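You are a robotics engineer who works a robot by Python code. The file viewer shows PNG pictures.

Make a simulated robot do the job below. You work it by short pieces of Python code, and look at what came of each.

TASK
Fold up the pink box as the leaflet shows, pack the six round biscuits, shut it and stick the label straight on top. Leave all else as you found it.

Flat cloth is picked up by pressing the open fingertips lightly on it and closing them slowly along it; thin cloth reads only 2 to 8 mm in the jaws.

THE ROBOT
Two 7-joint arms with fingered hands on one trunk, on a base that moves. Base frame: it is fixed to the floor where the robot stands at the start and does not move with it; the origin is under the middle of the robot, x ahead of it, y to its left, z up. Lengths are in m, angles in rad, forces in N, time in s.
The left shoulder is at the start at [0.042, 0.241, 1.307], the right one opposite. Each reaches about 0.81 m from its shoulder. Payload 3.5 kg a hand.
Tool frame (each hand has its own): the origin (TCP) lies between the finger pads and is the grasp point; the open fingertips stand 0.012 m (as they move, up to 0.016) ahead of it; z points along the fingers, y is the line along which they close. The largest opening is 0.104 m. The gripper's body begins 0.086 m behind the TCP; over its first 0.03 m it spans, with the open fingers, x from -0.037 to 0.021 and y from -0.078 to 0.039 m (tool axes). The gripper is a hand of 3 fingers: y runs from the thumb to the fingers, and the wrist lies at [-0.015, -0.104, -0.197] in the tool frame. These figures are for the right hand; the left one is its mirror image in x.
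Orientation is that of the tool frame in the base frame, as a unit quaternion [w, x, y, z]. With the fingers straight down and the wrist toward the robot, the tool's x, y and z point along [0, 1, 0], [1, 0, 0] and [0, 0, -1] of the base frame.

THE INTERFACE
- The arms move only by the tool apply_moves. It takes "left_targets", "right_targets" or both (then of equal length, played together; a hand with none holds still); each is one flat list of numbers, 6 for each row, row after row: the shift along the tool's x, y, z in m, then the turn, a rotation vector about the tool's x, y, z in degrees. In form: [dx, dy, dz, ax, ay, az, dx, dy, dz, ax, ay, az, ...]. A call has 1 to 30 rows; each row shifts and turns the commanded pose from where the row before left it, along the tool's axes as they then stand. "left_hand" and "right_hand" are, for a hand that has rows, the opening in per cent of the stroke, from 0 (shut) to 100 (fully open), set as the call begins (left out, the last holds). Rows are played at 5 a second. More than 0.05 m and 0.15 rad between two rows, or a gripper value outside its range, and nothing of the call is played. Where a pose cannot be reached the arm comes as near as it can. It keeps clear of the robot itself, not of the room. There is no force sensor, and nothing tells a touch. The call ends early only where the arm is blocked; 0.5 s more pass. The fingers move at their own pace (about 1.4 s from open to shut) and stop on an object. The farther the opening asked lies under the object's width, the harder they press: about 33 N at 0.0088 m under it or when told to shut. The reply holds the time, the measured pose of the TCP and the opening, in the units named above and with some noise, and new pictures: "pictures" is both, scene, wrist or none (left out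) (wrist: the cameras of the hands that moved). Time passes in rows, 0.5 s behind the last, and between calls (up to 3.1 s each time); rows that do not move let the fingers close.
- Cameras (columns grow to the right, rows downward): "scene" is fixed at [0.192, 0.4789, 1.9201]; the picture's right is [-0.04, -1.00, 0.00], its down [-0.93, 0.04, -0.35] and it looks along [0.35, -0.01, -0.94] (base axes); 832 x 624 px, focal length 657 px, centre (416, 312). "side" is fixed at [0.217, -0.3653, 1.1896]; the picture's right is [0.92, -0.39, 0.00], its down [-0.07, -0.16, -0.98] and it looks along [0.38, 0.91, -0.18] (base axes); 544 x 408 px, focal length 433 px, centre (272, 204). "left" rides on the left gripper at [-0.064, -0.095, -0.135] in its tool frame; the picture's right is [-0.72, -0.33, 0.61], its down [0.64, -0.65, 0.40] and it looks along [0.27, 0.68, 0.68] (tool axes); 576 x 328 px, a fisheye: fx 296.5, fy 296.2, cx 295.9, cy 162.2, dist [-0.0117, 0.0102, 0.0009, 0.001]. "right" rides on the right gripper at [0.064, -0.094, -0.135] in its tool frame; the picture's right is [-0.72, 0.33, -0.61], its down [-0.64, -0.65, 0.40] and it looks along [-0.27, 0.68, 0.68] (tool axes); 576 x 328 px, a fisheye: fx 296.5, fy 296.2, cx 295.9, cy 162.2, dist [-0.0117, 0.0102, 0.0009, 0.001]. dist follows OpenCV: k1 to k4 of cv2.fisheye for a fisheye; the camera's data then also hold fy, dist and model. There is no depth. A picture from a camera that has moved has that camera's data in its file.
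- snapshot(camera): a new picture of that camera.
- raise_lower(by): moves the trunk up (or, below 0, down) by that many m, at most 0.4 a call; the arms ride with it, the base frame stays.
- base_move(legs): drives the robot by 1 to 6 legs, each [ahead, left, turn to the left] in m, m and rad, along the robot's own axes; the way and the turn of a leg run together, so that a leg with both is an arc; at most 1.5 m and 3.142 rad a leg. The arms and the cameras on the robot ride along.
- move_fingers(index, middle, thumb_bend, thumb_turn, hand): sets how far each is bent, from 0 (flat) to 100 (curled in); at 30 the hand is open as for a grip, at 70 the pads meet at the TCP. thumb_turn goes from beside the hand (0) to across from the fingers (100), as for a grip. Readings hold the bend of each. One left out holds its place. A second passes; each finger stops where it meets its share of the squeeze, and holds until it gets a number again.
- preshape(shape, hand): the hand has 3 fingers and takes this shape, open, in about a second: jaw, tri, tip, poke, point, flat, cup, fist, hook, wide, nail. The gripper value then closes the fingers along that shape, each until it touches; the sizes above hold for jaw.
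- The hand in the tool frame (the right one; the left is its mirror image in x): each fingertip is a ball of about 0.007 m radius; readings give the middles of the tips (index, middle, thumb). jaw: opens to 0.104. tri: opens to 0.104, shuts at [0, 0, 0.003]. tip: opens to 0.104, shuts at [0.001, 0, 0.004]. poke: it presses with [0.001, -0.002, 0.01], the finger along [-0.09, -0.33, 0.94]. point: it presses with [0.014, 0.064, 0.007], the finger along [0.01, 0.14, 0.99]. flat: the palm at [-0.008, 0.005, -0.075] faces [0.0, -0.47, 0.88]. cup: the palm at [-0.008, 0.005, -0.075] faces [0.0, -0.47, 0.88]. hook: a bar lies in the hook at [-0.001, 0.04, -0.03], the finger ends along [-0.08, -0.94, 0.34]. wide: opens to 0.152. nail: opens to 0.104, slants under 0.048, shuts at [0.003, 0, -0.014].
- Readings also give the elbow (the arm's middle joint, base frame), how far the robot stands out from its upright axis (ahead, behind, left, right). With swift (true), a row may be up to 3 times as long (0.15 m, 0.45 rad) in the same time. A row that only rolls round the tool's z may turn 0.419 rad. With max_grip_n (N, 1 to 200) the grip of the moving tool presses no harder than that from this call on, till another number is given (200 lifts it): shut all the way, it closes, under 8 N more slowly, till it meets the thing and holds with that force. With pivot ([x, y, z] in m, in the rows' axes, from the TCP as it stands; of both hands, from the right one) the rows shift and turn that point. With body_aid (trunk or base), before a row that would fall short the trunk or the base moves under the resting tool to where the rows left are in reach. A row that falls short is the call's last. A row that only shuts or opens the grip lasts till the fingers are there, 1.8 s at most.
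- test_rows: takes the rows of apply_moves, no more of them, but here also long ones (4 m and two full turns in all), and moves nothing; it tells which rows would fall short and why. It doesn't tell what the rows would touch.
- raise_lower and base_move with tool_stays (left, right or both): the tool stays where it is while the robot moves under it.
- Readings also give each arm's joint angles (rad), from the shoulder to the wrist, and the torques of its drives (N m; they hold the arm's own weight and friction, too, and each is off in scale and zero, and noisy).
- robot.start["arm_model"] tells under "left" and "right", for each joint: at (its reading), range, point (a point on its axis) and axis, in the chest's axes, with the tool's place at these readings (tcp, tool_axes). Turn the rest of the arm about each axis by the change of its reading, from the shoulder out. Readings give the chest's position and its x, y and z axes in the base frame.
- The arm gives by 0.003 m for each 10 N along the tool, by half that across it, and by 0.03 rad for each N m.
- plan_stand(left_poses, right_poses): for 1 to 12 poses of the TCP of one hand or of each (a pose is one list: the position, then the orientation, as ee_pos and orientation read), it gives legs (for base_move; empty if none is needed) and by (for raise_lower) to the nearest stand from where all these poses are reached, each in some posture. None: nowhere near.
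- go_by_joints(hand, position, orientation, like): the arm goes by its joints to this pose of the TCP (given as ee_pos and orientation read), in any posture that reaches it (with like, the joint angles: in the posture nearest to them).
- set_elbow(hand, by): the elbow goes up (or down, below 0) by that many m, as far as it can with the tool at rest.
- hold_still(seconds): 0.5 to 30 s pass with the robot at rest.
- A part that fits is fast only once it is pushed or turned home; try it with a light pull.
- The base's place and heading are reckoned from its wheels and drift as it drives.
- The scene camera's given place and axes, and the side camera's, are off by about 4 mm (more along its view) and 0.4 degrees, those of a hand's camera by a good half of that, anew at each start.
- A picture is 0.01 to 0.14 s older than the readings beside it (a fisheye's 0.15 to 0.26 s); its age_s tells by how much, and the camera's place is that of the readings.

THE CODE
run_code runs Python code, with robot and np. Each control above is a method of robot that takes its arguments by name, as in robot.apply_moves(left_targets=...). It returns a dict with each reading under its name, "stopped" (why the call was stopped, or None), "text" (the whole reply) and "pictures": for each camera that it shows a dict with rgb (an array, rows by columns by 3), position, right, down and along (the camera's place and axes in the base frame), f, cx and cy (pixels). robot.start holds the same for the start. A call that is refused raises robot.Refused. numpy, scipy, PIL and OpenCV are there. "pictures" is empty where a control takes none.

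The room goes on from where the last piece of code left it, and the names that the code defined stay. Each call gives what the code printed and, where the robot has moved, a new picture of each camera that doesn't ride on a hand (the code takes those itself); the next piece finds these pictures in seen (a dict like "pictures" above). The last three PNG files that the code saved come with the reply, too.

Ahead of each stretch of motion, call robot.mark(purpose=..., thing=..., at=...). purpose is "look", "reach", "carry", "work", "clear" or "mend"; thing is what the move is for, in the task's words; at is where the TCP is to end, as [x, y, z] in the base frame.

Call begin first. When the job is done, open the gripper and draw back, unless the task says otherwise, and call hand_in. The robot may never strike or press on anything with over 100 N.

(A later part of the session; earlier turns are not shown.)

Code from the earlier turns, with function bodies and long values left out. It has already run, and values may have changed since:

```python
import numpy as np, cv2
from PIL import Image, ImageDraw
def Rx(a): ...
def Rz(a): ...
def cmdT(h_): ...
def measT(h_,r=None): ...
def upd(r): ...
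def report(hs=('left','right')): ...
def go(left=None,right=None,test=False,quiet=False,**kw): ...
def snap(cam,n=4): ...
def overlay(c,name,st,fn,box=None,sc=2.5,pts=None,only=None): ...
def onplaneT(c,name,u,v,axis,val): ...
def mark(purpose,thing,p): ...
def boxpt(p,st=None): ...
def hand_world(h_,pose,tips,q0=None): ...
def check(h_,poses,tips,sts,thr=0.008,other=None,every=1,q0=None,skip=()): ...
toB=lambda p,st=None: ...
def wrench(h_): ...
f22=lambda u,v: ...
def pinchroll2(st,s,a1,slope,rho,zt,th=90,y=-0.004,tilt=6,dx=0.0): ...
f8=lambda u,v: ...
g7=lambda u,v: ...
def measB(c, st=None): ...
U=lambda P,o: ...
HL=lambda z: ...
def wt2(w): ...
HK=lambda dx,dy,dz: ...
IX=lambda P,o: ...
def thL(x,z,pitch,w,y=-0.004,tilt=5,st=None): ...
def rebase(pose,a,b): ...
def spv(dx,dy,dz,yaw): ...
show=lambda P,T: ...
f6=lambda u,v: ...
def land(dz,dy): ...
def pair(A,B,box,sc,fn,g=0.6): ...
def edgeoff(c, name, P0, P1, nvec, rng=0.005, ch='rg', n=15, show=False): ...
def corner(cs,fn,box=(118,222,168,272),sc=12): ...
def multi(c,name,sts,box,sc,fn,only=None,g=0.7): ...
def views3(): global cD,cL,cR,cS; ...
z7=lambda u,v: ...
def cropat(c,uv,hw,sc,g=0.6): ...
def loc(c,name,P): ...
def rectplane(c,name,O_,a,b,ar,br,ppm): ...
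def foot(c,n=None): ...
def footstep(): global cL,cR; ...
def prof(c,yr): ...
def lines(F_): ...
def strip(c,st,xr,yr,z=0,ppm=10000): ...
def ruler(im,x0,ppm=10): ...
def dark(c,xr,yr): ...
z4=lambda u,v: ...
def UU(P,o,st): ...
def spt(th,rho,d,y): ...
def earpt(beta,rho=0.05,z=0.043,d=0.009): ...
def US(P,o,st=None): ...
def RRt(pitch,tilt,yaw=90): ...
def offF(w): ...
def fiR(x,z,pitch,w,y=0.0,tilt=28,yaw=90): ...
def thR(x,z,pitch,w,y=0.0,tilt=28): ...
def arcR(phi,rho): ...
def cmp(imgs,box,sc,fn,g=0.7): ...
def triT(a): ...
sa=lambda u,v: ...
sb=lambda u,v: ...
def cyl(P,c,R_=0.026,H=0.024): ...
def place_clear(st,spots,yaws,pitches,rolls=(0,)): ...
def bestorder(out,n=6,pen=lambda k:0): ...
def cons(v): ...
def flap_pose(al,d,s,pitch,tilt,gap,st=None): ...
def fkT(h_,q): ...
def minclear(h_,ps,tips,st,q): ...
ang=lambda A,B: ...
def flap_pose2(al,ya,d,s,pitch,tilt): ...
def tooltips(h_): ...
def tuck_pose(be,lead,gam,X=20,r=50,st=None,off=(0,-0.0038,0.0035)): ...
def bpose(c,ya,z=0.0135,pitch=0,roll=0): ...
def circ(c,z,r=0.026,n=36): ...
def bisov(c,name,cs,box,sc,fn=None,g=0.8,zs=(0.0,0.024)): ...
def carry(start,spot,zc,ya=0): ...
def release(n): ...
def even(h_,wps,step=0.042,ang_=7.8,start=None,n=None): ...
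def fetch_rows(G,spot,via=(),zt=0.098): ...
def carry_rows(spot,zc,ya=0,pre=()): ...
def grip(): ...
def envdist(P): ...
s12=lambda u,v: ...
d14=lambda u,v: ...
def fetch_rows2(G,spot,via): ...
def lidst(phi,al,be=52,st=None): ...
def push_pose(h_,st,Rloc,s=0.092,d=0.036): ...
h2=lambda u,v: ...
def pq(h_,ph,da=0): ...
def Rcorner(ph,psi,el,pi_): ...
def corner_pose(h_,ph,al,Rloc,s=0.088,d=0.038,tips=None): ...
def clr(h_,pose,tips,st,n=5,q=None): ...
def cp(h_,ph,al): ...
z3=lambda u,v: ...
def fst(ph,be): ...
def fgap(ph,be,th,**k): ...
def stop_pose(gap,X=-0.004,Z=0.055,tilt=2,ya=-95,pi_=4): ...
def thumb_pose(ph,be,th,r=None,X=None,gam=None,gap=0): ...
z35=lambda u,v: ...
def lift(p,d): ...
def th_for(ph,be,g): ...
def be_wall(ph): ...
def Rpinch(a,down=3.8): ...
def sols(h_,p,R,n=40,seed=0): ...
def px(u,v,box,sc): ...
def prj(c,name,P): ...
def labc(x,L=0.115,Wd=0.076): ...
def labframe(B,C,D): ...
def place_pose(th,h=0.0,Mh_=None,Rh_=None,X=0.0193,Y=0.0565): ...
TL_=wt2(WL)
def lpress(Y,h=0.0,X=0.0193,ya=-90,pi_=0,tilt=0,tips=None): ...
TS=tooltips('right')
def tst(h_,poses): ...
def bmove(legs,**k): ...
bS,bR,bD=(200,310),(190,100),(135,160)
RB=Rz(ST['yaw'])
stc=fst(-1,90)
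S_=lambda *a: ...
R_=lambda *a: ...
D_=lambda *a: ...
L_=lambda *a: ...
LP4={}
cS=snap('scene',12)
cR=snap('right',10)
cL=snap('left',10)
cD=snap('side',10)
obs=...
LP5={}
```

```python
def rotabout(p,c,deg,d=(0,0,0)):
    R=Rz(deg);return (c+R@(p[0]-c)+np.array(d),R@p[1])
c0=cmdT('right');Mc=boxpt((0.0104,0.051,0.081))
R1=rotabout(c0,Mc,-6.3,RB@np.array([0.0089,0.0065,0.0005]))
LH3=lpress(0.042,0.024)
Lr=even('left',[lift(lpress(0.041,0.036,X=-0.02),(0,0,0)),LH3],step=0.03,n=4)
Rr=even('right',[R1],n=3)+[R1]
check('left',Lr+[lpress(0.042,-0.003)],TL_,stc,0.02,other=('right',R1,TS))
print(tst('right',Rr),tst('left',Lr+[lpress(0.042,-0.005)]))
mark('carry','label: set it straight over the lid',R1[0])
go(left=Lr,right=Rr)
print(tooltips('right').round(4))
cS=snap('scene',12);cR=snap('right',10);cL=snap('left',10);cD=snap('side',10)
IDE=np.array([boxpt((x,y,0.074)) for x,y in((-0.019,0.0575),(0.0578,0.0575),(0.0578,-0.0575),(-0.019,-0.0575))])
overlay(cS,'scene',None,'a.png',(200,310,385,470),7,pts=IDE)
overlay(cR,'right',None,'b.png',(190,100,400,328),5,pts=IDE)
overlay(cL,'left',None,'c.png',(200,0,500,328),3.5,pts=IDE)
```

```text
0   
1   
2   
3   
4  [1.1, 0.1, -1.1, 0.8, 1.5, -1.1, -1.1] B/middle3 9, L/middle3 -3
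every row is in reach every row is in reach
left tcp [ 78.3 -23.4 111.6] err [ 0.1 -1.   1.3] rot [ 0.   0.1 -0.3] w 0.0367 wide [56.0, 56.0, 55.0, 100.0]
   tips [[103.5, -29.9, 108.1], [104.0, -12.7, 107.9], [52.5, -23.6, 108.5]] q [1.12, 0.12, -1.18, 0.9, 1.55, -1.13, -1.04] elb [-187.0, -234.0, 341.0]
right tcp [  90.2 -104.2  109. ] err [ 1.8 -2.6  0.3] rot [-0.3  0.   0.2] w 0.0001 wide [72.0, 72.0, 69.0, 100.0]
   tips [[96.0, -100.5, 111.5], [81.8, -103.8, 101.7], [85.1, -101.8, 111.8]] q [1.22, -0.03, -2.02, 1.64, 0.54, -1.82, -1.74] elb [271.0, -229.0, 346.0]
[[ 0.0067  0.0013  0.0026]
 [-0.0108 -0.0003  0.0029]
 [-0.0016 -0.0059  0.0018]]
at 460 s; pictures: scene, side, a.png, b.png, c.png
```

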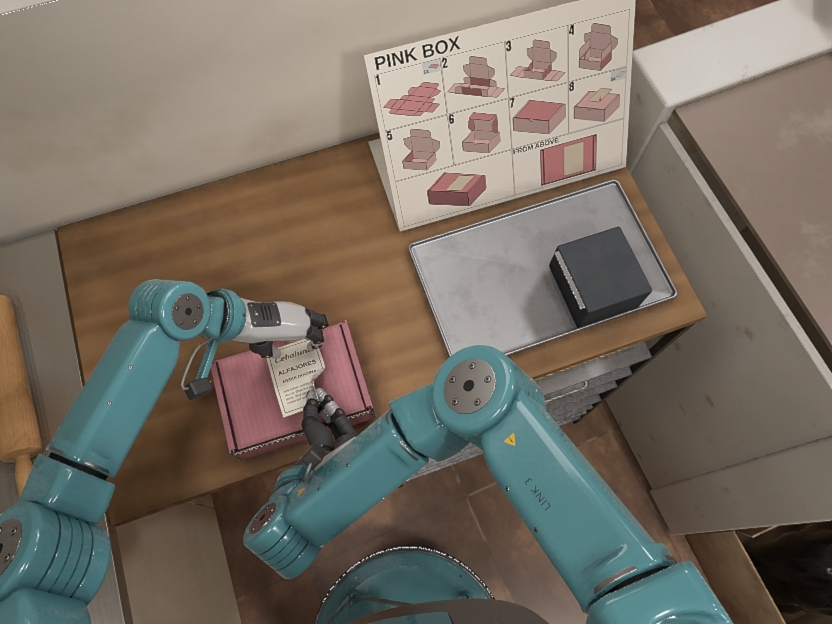

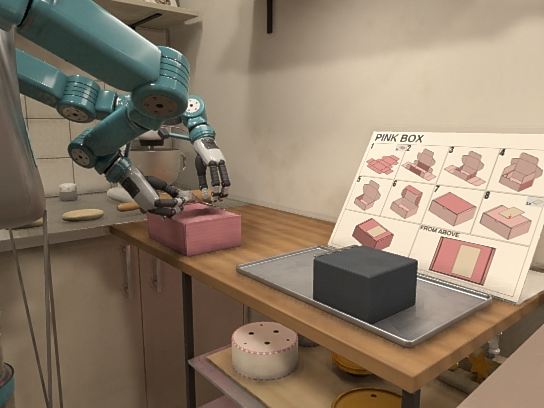

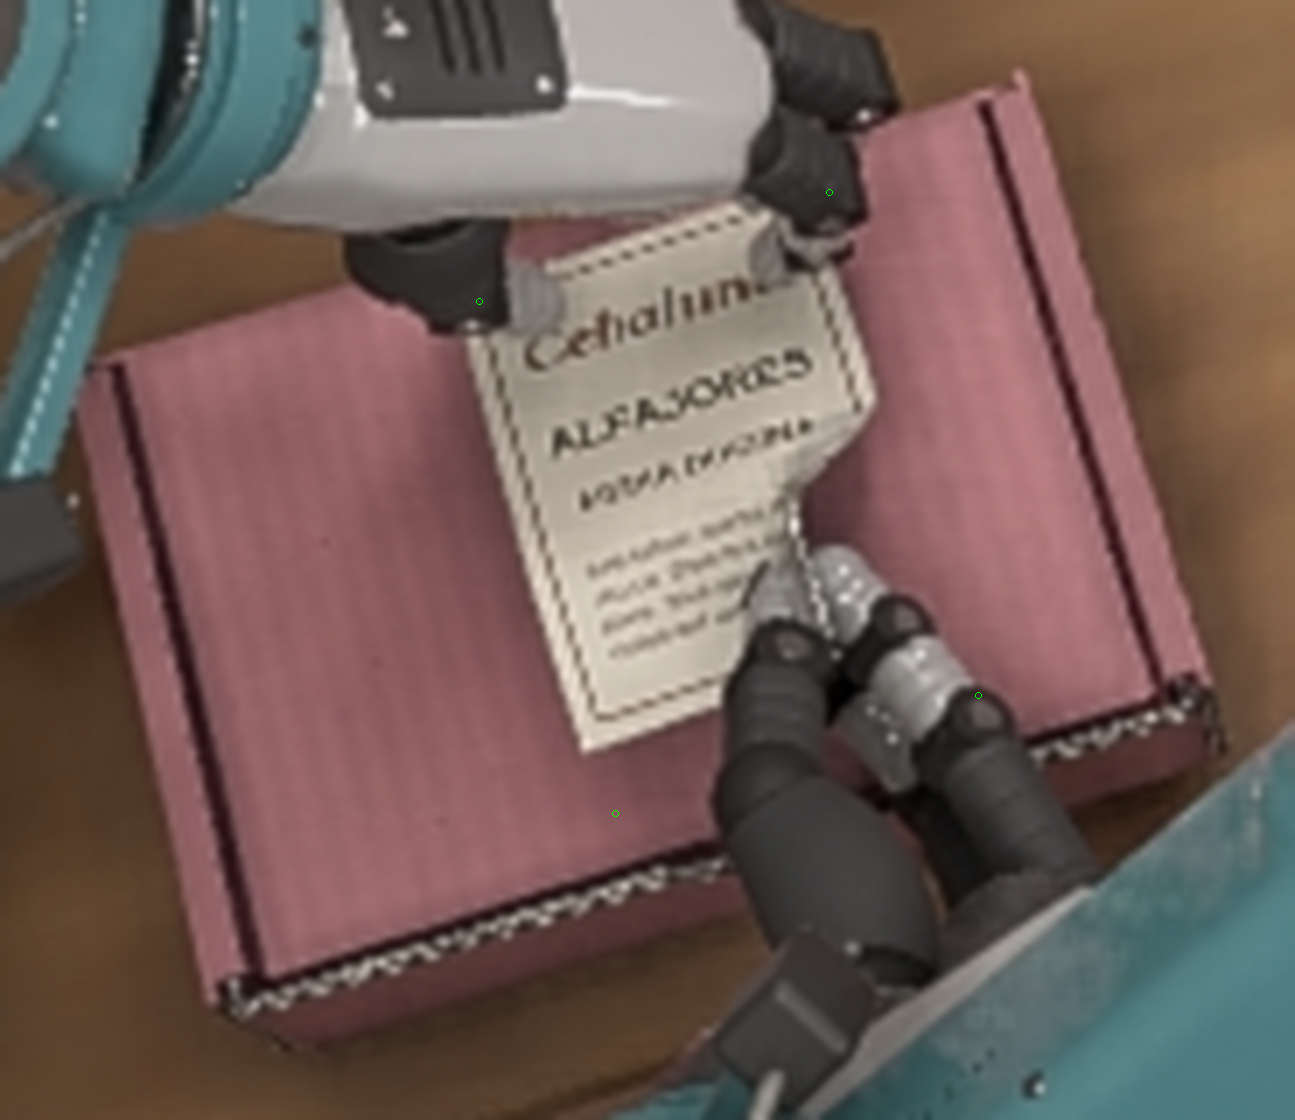

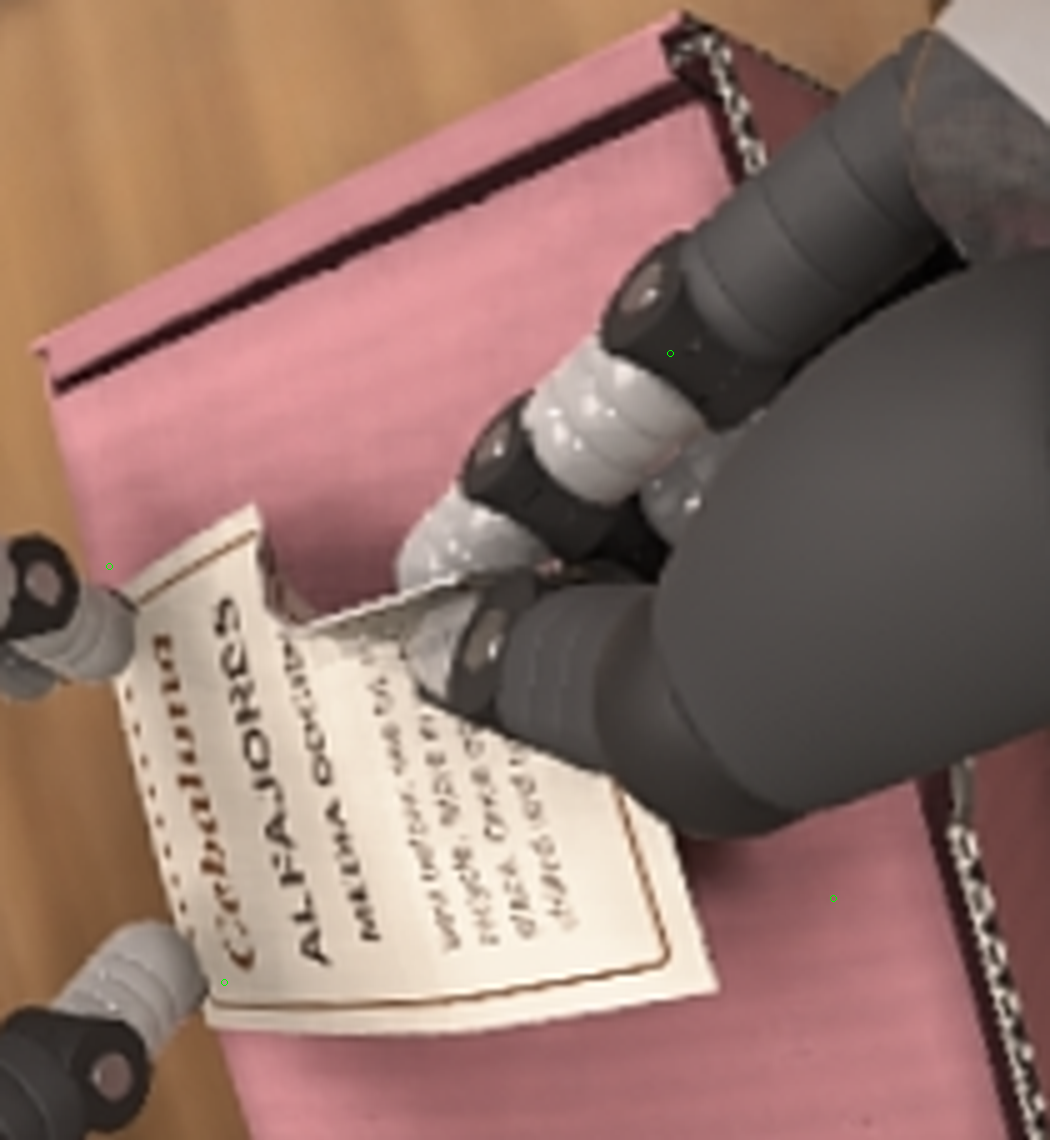

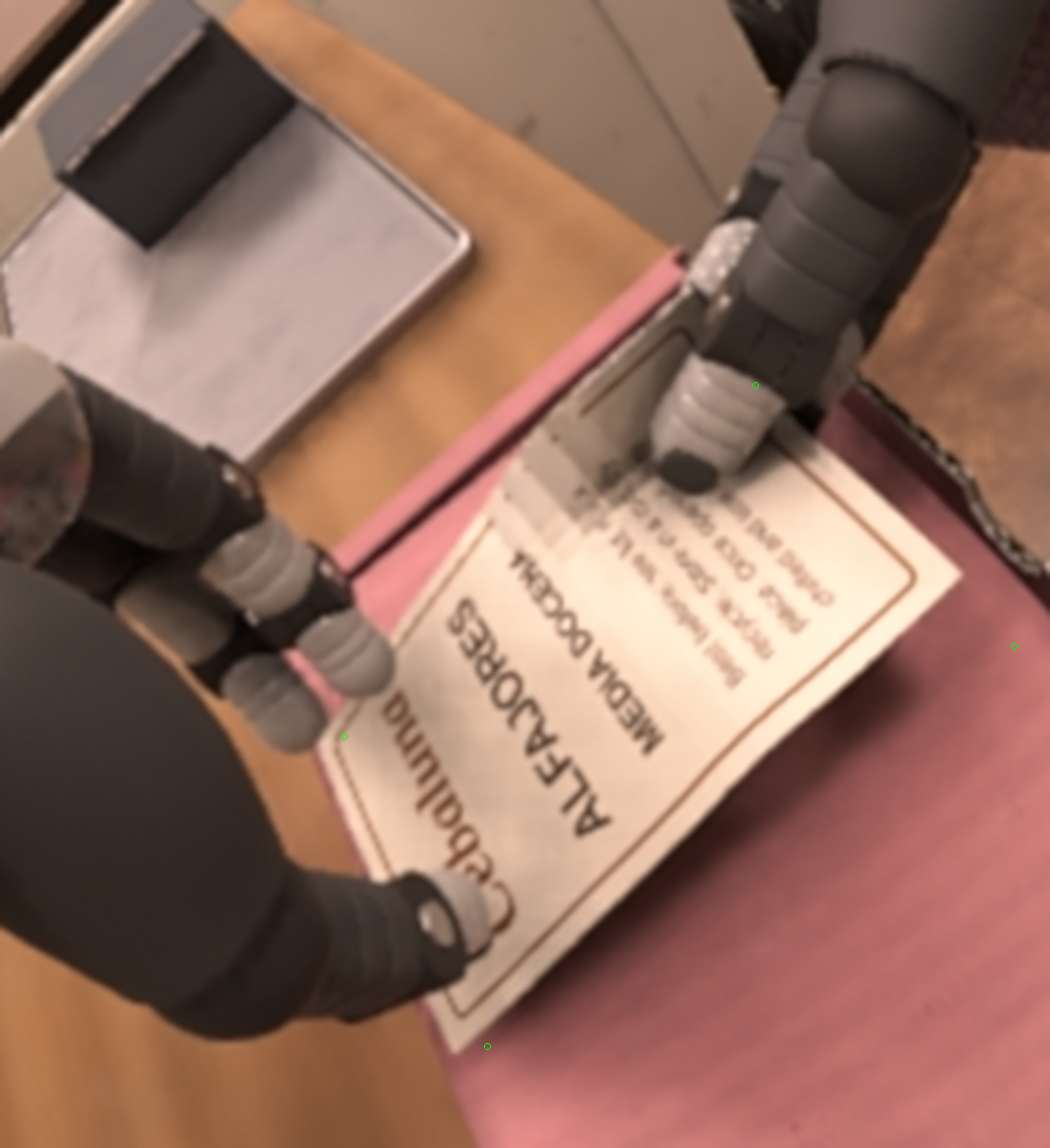

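```python
L2=lambda *a:(cL,'left',px(*a,(200,0),3.5))
obs={'B':[L2(316,745),R_(108,597)],'C':[L2(455,1055),R_(209,1024)],'D':[S_(585,752),L2(963,574),R_(718,990)],'K':[S_(876,385),R_(251,503),L2(487,508)]}
for k,o in obs.items():
    t=triT(o);print(k,np.round(toB(t[0]/1000)*1000,1),t[1])
for z in(0.079,0.083):
    print([np.round(toB(onplaneT(cS,'scene',*px(*uv,bS,7),2,z))*1000,1).tolist() for uv in((548,262),(735,203))])
print('lid back edge in left cam',[np.round(toB(onplaneT(cL,'left',*px(*uv,(200,0),3.5),2,0.074))*1000,1).tolist() for uv in((478,1147),(350,578),(286,652))])
print('lid in right cam',[np.round(toB(onplaneT(cR,'right',*px(*uv,bR,5),2,z))*1000,1).tolist() for uv,z in(((55,396),0.074),((252,1135),0.074),((705,100),0.072))])
```

```text
B [54.1 59.5 78.3] [3.5, 3.5]
C [-22.5  56.6  84.2] [2.7, 2.7]
D [-17.7 -53.1 107.3] [1.2, 1.5, 2.5]
K [ 56.5   0.9 100. ] [3.7, 2.6, 2.2]
[[-2.6, 59.5, 79.0], [38.4, 59.7, 79.0]]
[[-2.1, 58.0, 83.0], [38.6, 58.2, 83.0]]
lid back edge in left cam [[-35.1, 67.8, 74.0], [93.1, 39.3, 74.0], [88.7, 62.6, 74.0]]
lid in right cam [[91.0, 61.5, 74.0], [-49.0, 63.2, 74.0], [89.1, -72.9, 72.0]]
at 460 s; pictures: none, as the robot has not moved
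```

```python
cmp([cD['rgb']],(135,180,225,240),12,'a.png',g=0.7)
nm,P,r,_,_=hand_world('right',measT('right'),tooltips('right'))
for n_,p_,r_ in zip(nm,P,r):
    if n_[:3] in('ind','mid'): print(n_,np.round(toB(p_)*1000),r_)
```

```text
index1 [  64. -112.  116.] 0.01
index1 [  63. -102.  112.] 0.009875
index1 [ 62. -92. 109.] 0.00975
index1 [ 61. -82. 105.] 0.009625
index1 [ 60. -71. 102.] 0.0095
index2 [ 60. -71. 102.] 0.009
index2 [ 57. -64. 103.] 0.008833333333333334
index2 [ 53. -56. 103.] 0.008666666666666666
index2 [ 50. -49. 104.] 0.0085
index3 [ 50. -49. 104.] 0.008
index3 [ 44. -43. 108.] 0.0075
index3 [ 39. -37. 111.] 0.007
middle1 [  46. -124.   98.] 0.01
middle1 [  43. -113.   99.] 0.009875
middle1 [  41. -103.   99.] 0.00975
middle1 [ 38. -92. 100.] 0.009625
middle1 [ 35. -82. 100.] 0.0095
middle2 [ 35. -82. 100.] 0.009
middle2 [ 33. -74. 100.] 0.008833333333333334
middle2 [ 31. -66. 101.] 0.008666666666666666
middle2 [ 29. -58. 101.] 0.0085
middle3 [ 29. -58. 101.] 0.008
middle3 [ 27. -49. 101.] 0.0075
middle3 [ 25. -41. 102.] 0.007
at 460 s; pictures: a.png
```

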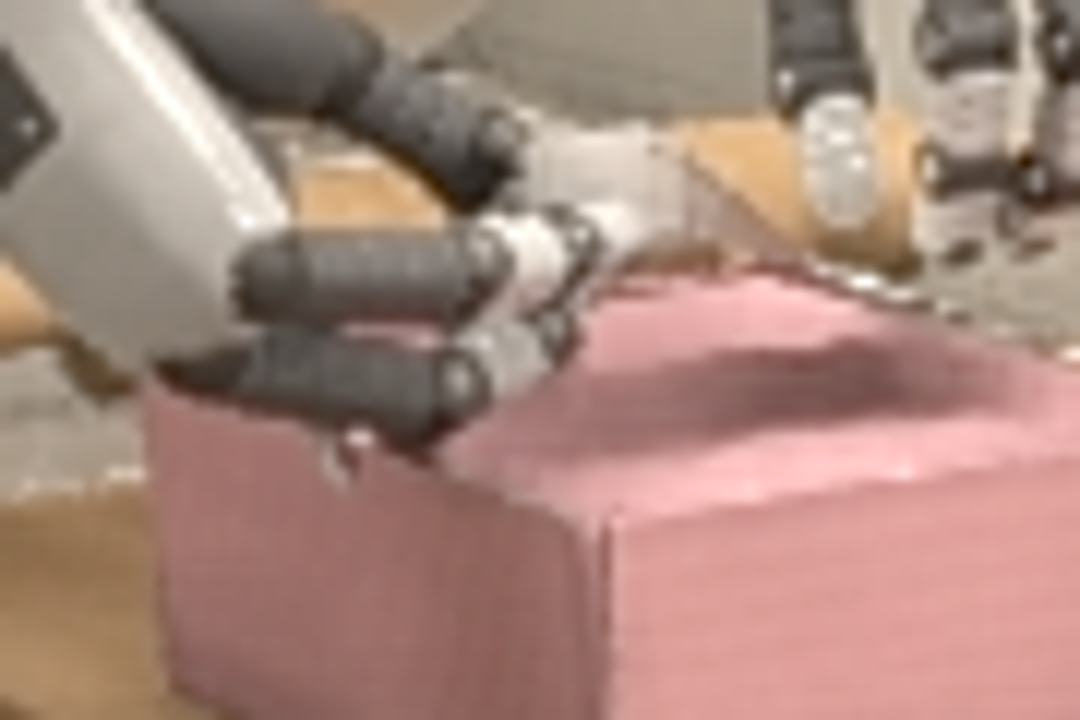

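```python
c0=cmdT('right')
R2=rotabout(c0,boxpt((0.0163,0.0585,0.081)),-1.3,RB@np.array([0.0025,-0.0007,0.0]))
pv=boxpt((0.04,-0.072,0.08));Rt=RB@Rx(-2.3)@RB.T
R2=(pv+Rt@(R2[0]-pv),Rt@R2[1])
Rr=even('right',[R2],n=2)+[R2]*4
Lr=[lpress(0.043,h_) for h_ in(0.022,0.017,0.010,0.004,-0.001,-0.004)]
mark('work','label: press its far end onto the lid',Lr[-1][0])
go(left=Lr,right=Rr)
print(tooltips('right').round(4),wrench('left')[0])
cS=snap('scene',12);cR=snap('right',10);cL=snap('left',10);cD=snap('side',10)
overlay(cS,'scene',None,'a.png',(200,310,385,470),7,pts=IDE)
overlay(cR,'right',None,'b.png',(190,100,400,328),5,pts=IDE)
overlay(cL,'left',None,'c.png',(200,0,520,328),3.5,pts=IDE)
```

```text
left tcp [ 79.9 -22.1  85.5] err [ 1.8 -0.6  3.2] rot [-0.  -0.1  0. ] w 0.0372 wide [57.0, 56.0, 55.0, 100.0]
   tips [[105.2, -28.4, 82.1], [105.6, -11.2, 81.9], [54.1, -22.4, 82.3]] q [1.09, 0.08, -1.17, 0.8, 1.55, -1.1, -1.11] elb [-174.0, -238.0, 330.0]
right tcp [  90.9 -102.8  108.3] err [ 2.1 -1.2  0.9] rot [-0.1  0.1  0.4] w 0.0001 wide [72.0, 72.0, 69.0, 100.0]
   tips [[96.3, -98.2, 112.3], [82.5, -102.5, 101.0], [85.8, -100.1, 111.0]] q [1.22, -0.03, -2.0, 1.63, 0.58, -1.81, -1.76] elb [273.0, -230.0, 344.0]
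[[ 0.0076 -0.0003  0.0029]
 [-0.0108 -0.0003  0.0029]
 [-0.0016 -0.0059  0.0018]] [ 0.4  1.2 -6.1]
at 461 s; pictures: scene, side, a.png, b.png, c.png
```

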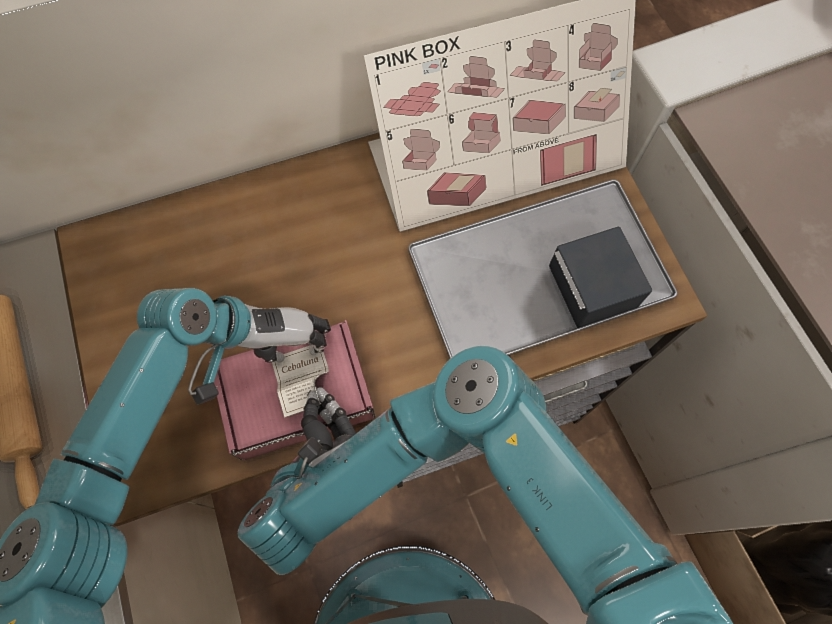

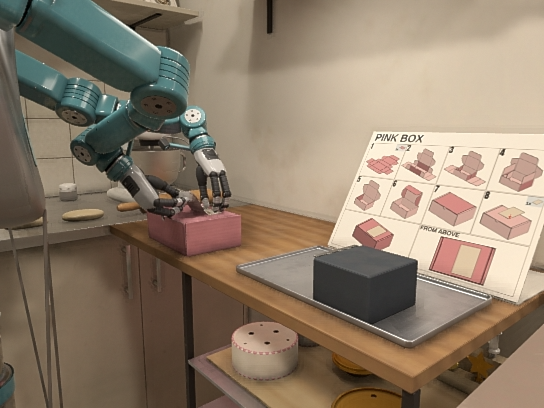

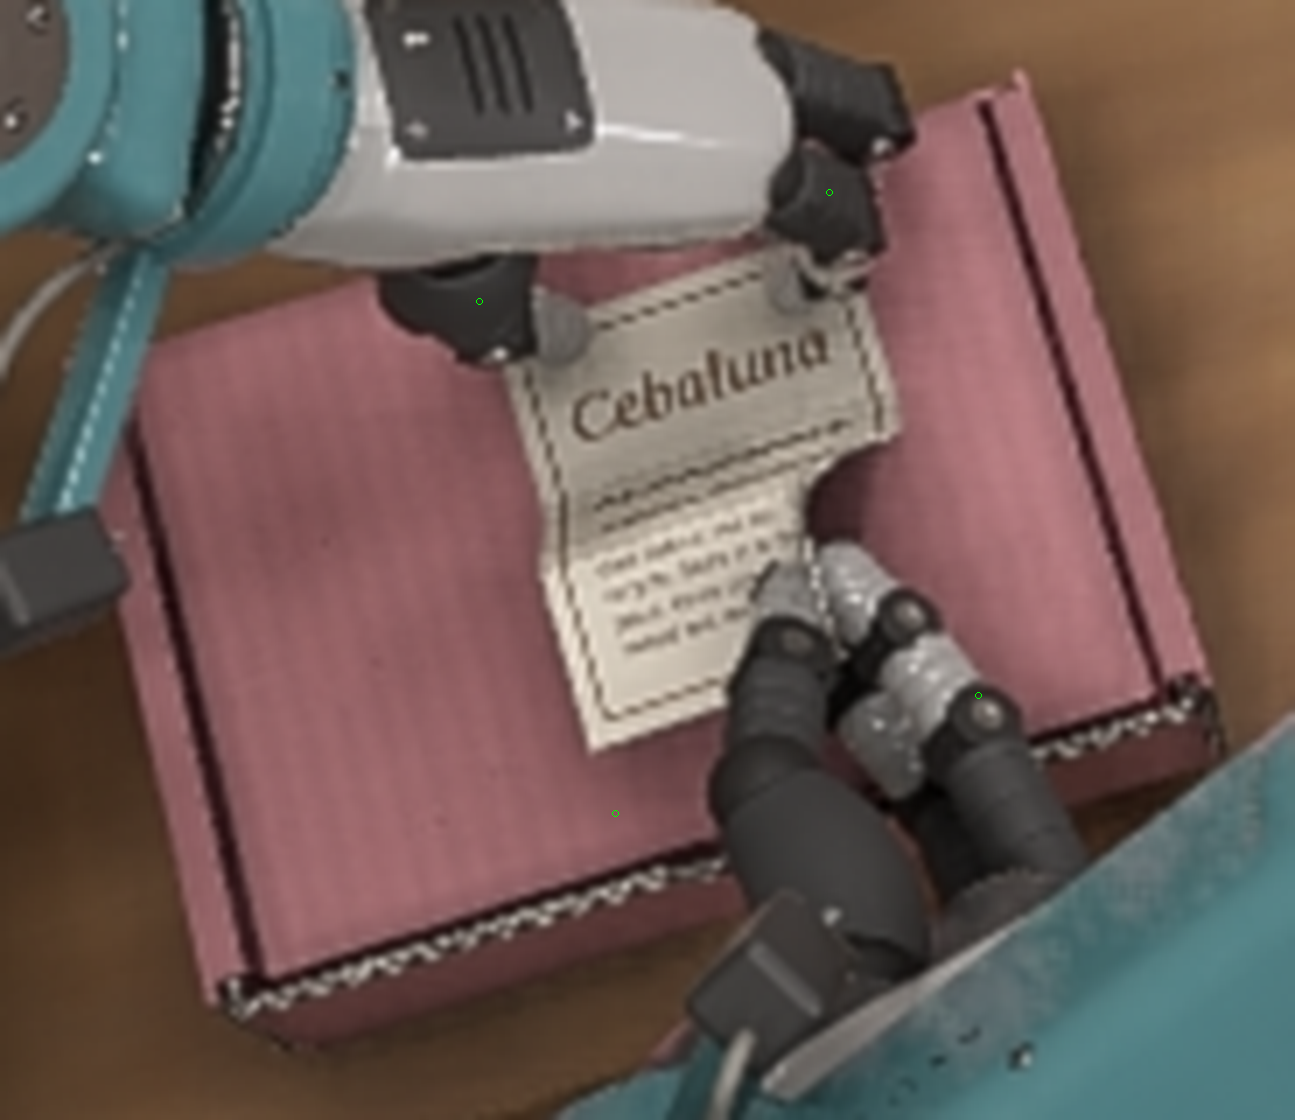

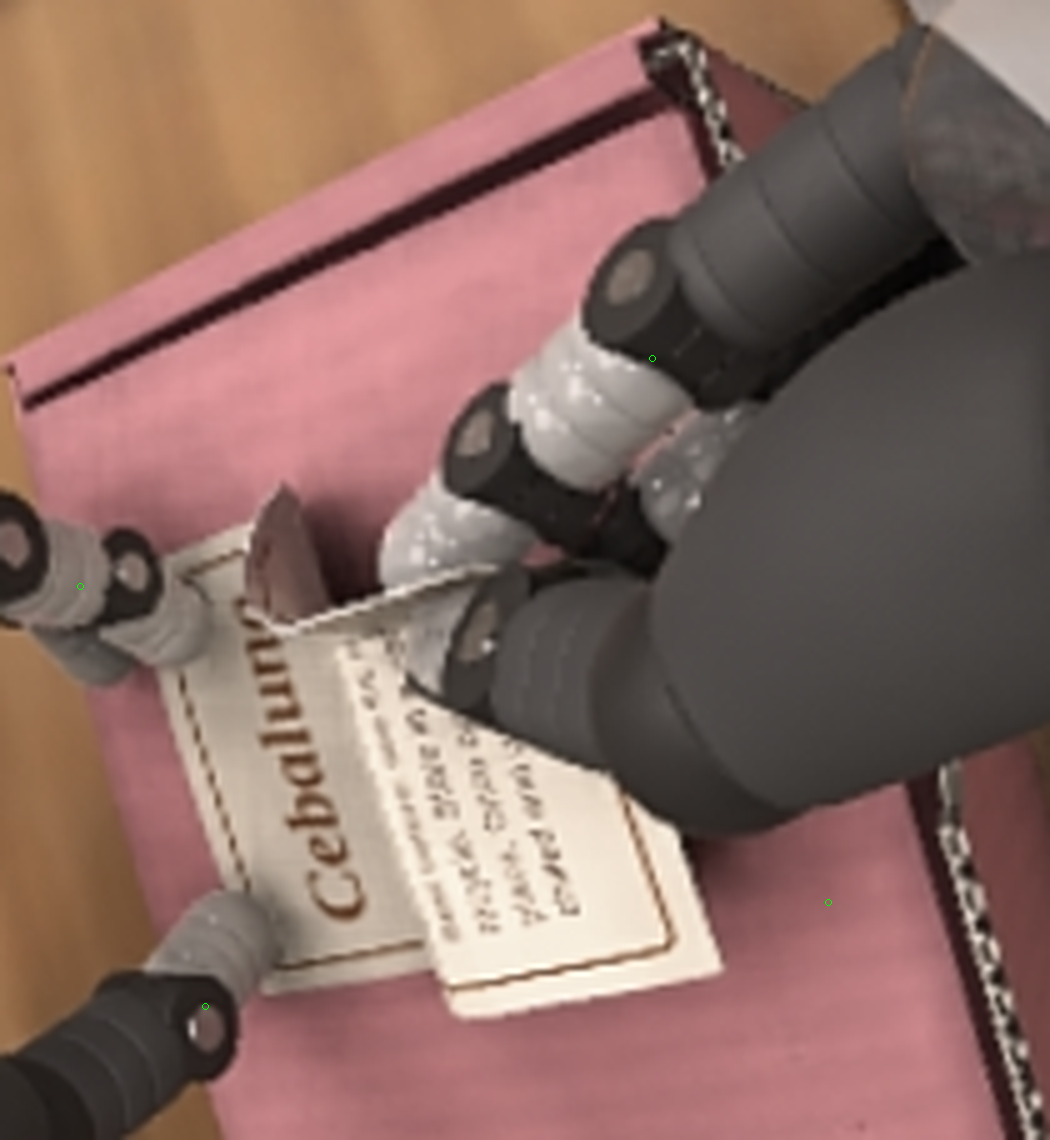

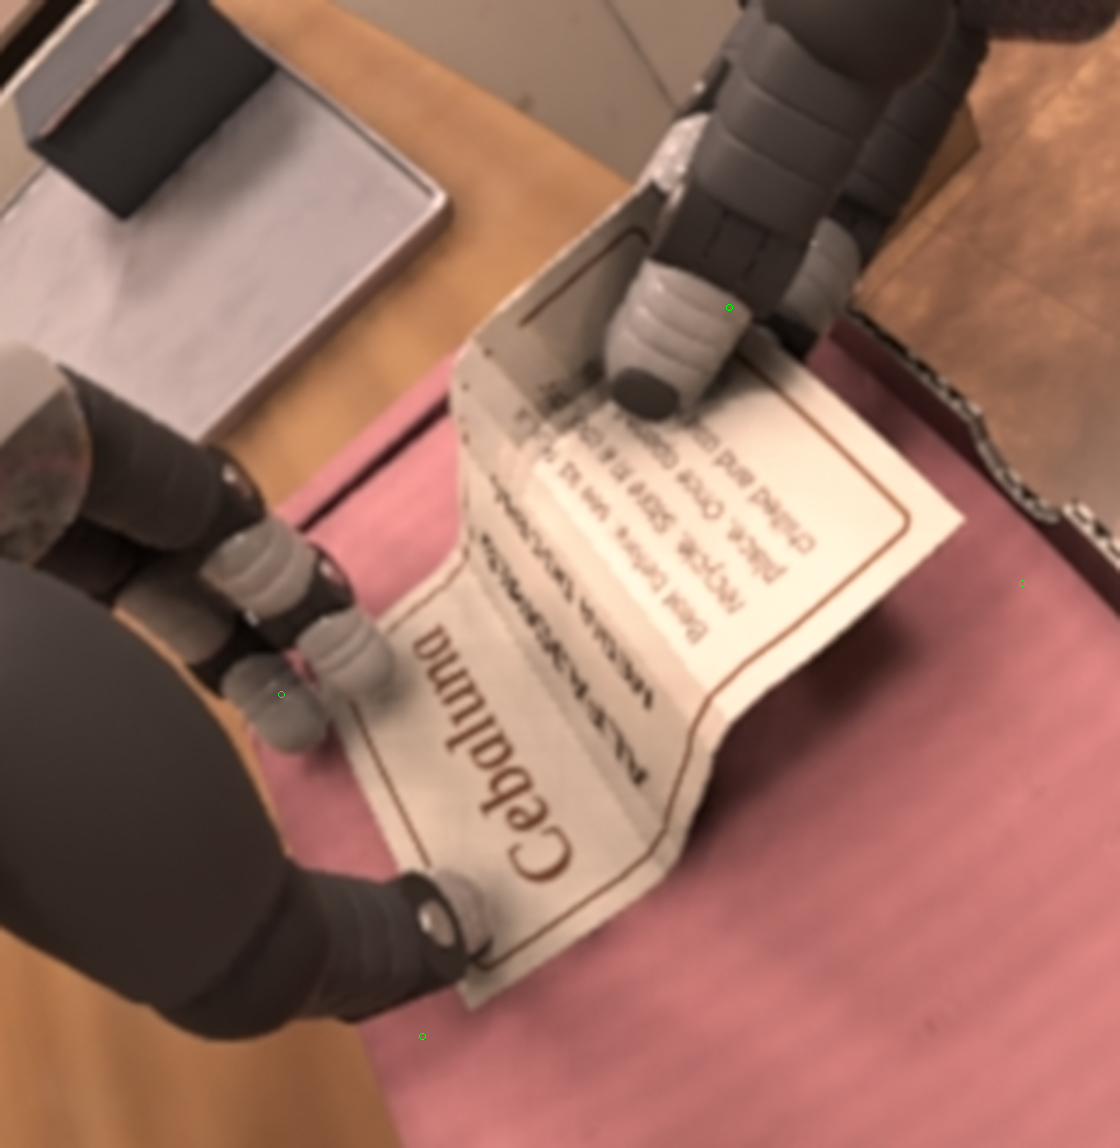

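```python
def onl(c,name,uv,z=0.075): return np.round(toB(onplaneT(c,name,*uv,2,z))*1000,1).tolist()
print('S far edge',[onl(*S_(*p)) for p in((592,307),(772,250))],'left edge',[onl(*S_(*p)) for p in((505,372),(540,505))],'right edge',[onl(*S_(*p)) for p in((866,292),(902,412))])
print('R',[onl(*R_(*p)) for p in((160,680),(232,890),(264,996),(430,968),(165,557),(250,525))])
print('R lid',[onl(*R_(*p),z) for p,z in(((24,414),0.074),((228,1135),0.074),((680,112),0.072),((1012,1135),0.072))])
print('L',[onl(*L2(*p)) for p in((470,1010),(662,886),(335,712),(400,860),(378,622),(445,562))])
print('L lid back',[onl(*L2(*p),0.074) for p in((405,1146),(360,1022),(280,815))],'front',[onl(*L2(*p),0.072) for p in((1118,612),(835,335))])
cmp([cD['rgb']],(155,180,245,240),12,'a.png',g=0.7)
```

```text
S far edge [[3.4, 48.3, 75.0], [42.9, 48.5, 75.0]] left edge [[-17.6, 40.3, 75.0], [-17.6, 9.9, 75.0]] right edge [[59.3, 33.1, 75.0], [59.4, 5.3, 75.0]]
R [[37.9, 43.6, 75.0], [0.9, 41.5, 75.0], [-18.0, 42.1, 75.0], [-17.1, 7.0, 75.0], [57.1, 34.9, 75.0], [56.9, 15.4, 75.0]]
R lid [[91.0, 61.1, 74.0], [-43.6, 62.8, 74.0], [88.2, -72.1, 72.0], [-58.6, -72.1, 72.0]]
L [[-19.7, 47.4, 75.0], [-20.3, 11.0, 75.0], [44.7, 47.7, 75.0], [10.4, 47.8, 75.0], [55.1, 31.7, 75.0], [55.6, 14.3, 75.0]]
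L lid back [[-34.0, 68.4, 74.0], [-10.7, 67.5, 74.0], [34.4, 67.7, 74.0]] front [[-31.6, -65.6, 72.0], [38.5, -67.0, 72.0]]
at 461 s; pictures: a.png
```

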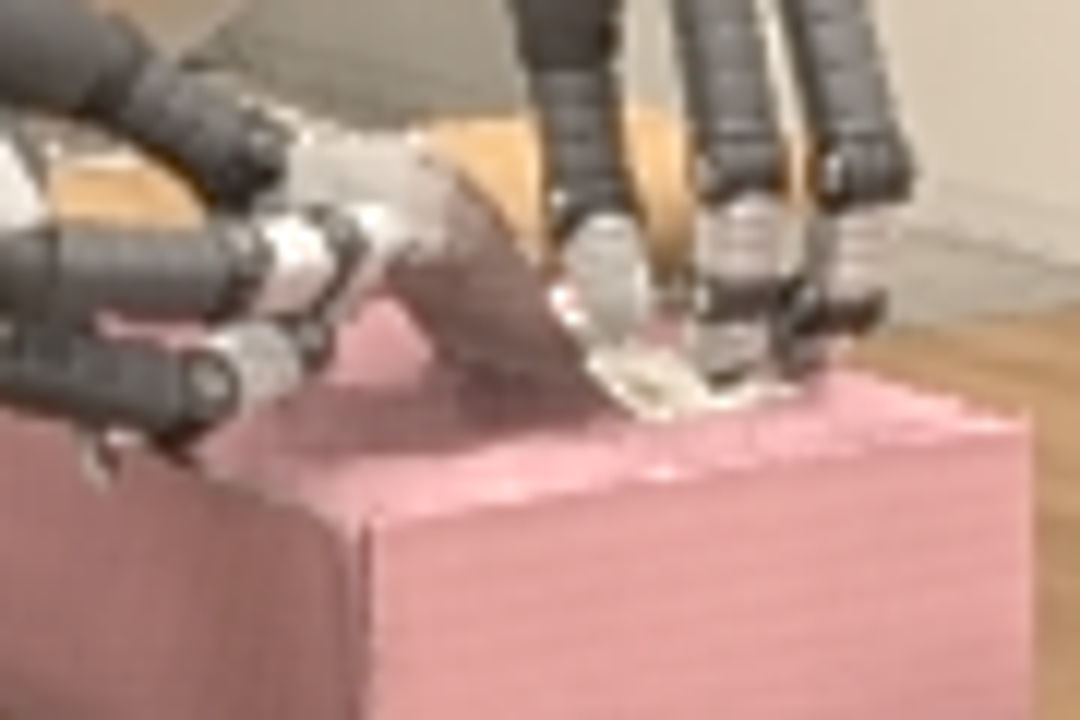

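```python
LHOLD=lpress(0.043,-0.004,X=-0.058)
Lr=[lpress(0.043,0.008),lpress(0.043,0.02,X=0.005),lpress(0.043,0.022,X=-0.022),lpress(0.043,0.016,X=-0.048),lpress(0.043,0.005,X=-0.058),LHOLD,LHOLD,LHOLD]
c0=cmdT('right');RLAY=c0
Rr=[c0]*5+[lift(c0,(0,0.002,0.005)),lift(c0,(0,0.005,0.013)),lift(c0,(0,0.008,0.021))]
check('left',Lr,TL_,stc,0.004)
mark('mend','label: peel it up to lay it 1 cm farther back',Rr[-1][0])
go(left=Lr,right=Rr)
print(tooltips('right').round(4),wrench('left')[0],wrench('right')[0])
def look3():
    global cS,cR,cL,cD
    cS=snap('scene',10);cR=snap('right',8);cL=snap('left',8);cD=snap('side',8)
    overlay(cS,'scene',None,'a.png',(200,310,385,470),7,pts=IDE)
    a=np.array(overlay(cR,'right',None,None,(150,100,400,328),3.5,pts=IDE));b=np.array(overlay(cL,'left',None,None,(220,0,500,228),3.5,pts=IDE));Image.fromarray(np.hstack([a,b])).save('b.png')
    cmp([cD['rgb']],(135,160,255,265),9,'c.png',g=0.8)
look3()
```

```text
0   
1   
2   
3   
4   
5   L/middle3 -4, fl/thumb3 3
6   L/middle3 -4, fl/thumb3 3
7  [1.0, 0.3, -1.0, 0.9, 1.5, -1.2, -1.2] L/middle3 -4, fl/thumb3 3
left tcp [  1.4 -20.6  85.6] err [ 0.5 -0.6  3.3] rot [0.1 0.1 0.3] w 0.0333 wide [56.0, 56.0, 59.0, 100.0]
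   tips [[26.7, -26.8, 82.0], [27.0, -9.6, 81.9], [-24.0, -21.7, 81.0]] q [1.06, 0.28, -1.16, 0.95, 1.6, -1.15, -1.16] elb [-234.0, -247.0, 326.0]
right tcp [ 88.3 -96.6 129.1] err [-0.5 -3.   0.7] rot [ 0.  -0.   0.3] w 0.0001 wide [72.0, 72.0, 69.0, 100.0]
   tips [[93.7, -92.0, 133.1], [79.8, -96.2, 121.8], [84.0, -93.3, 132.6]] q [1.26, -0.02, -1.96, 1.66, 0.61, -1.83, -1.78] elb [274.0, -227.0, 354.0]
[[ 0.0076 -0.0003  0.0029]
 [-0.0108 -0.0003  0.0029]
 [-0.0003 -0.006   0.0021]] [  1.7   2.4 -10.9] [-0.3 -0.5  0.1]
at 464 s; pictures: scene, side, a.png, b.png, c.png
```

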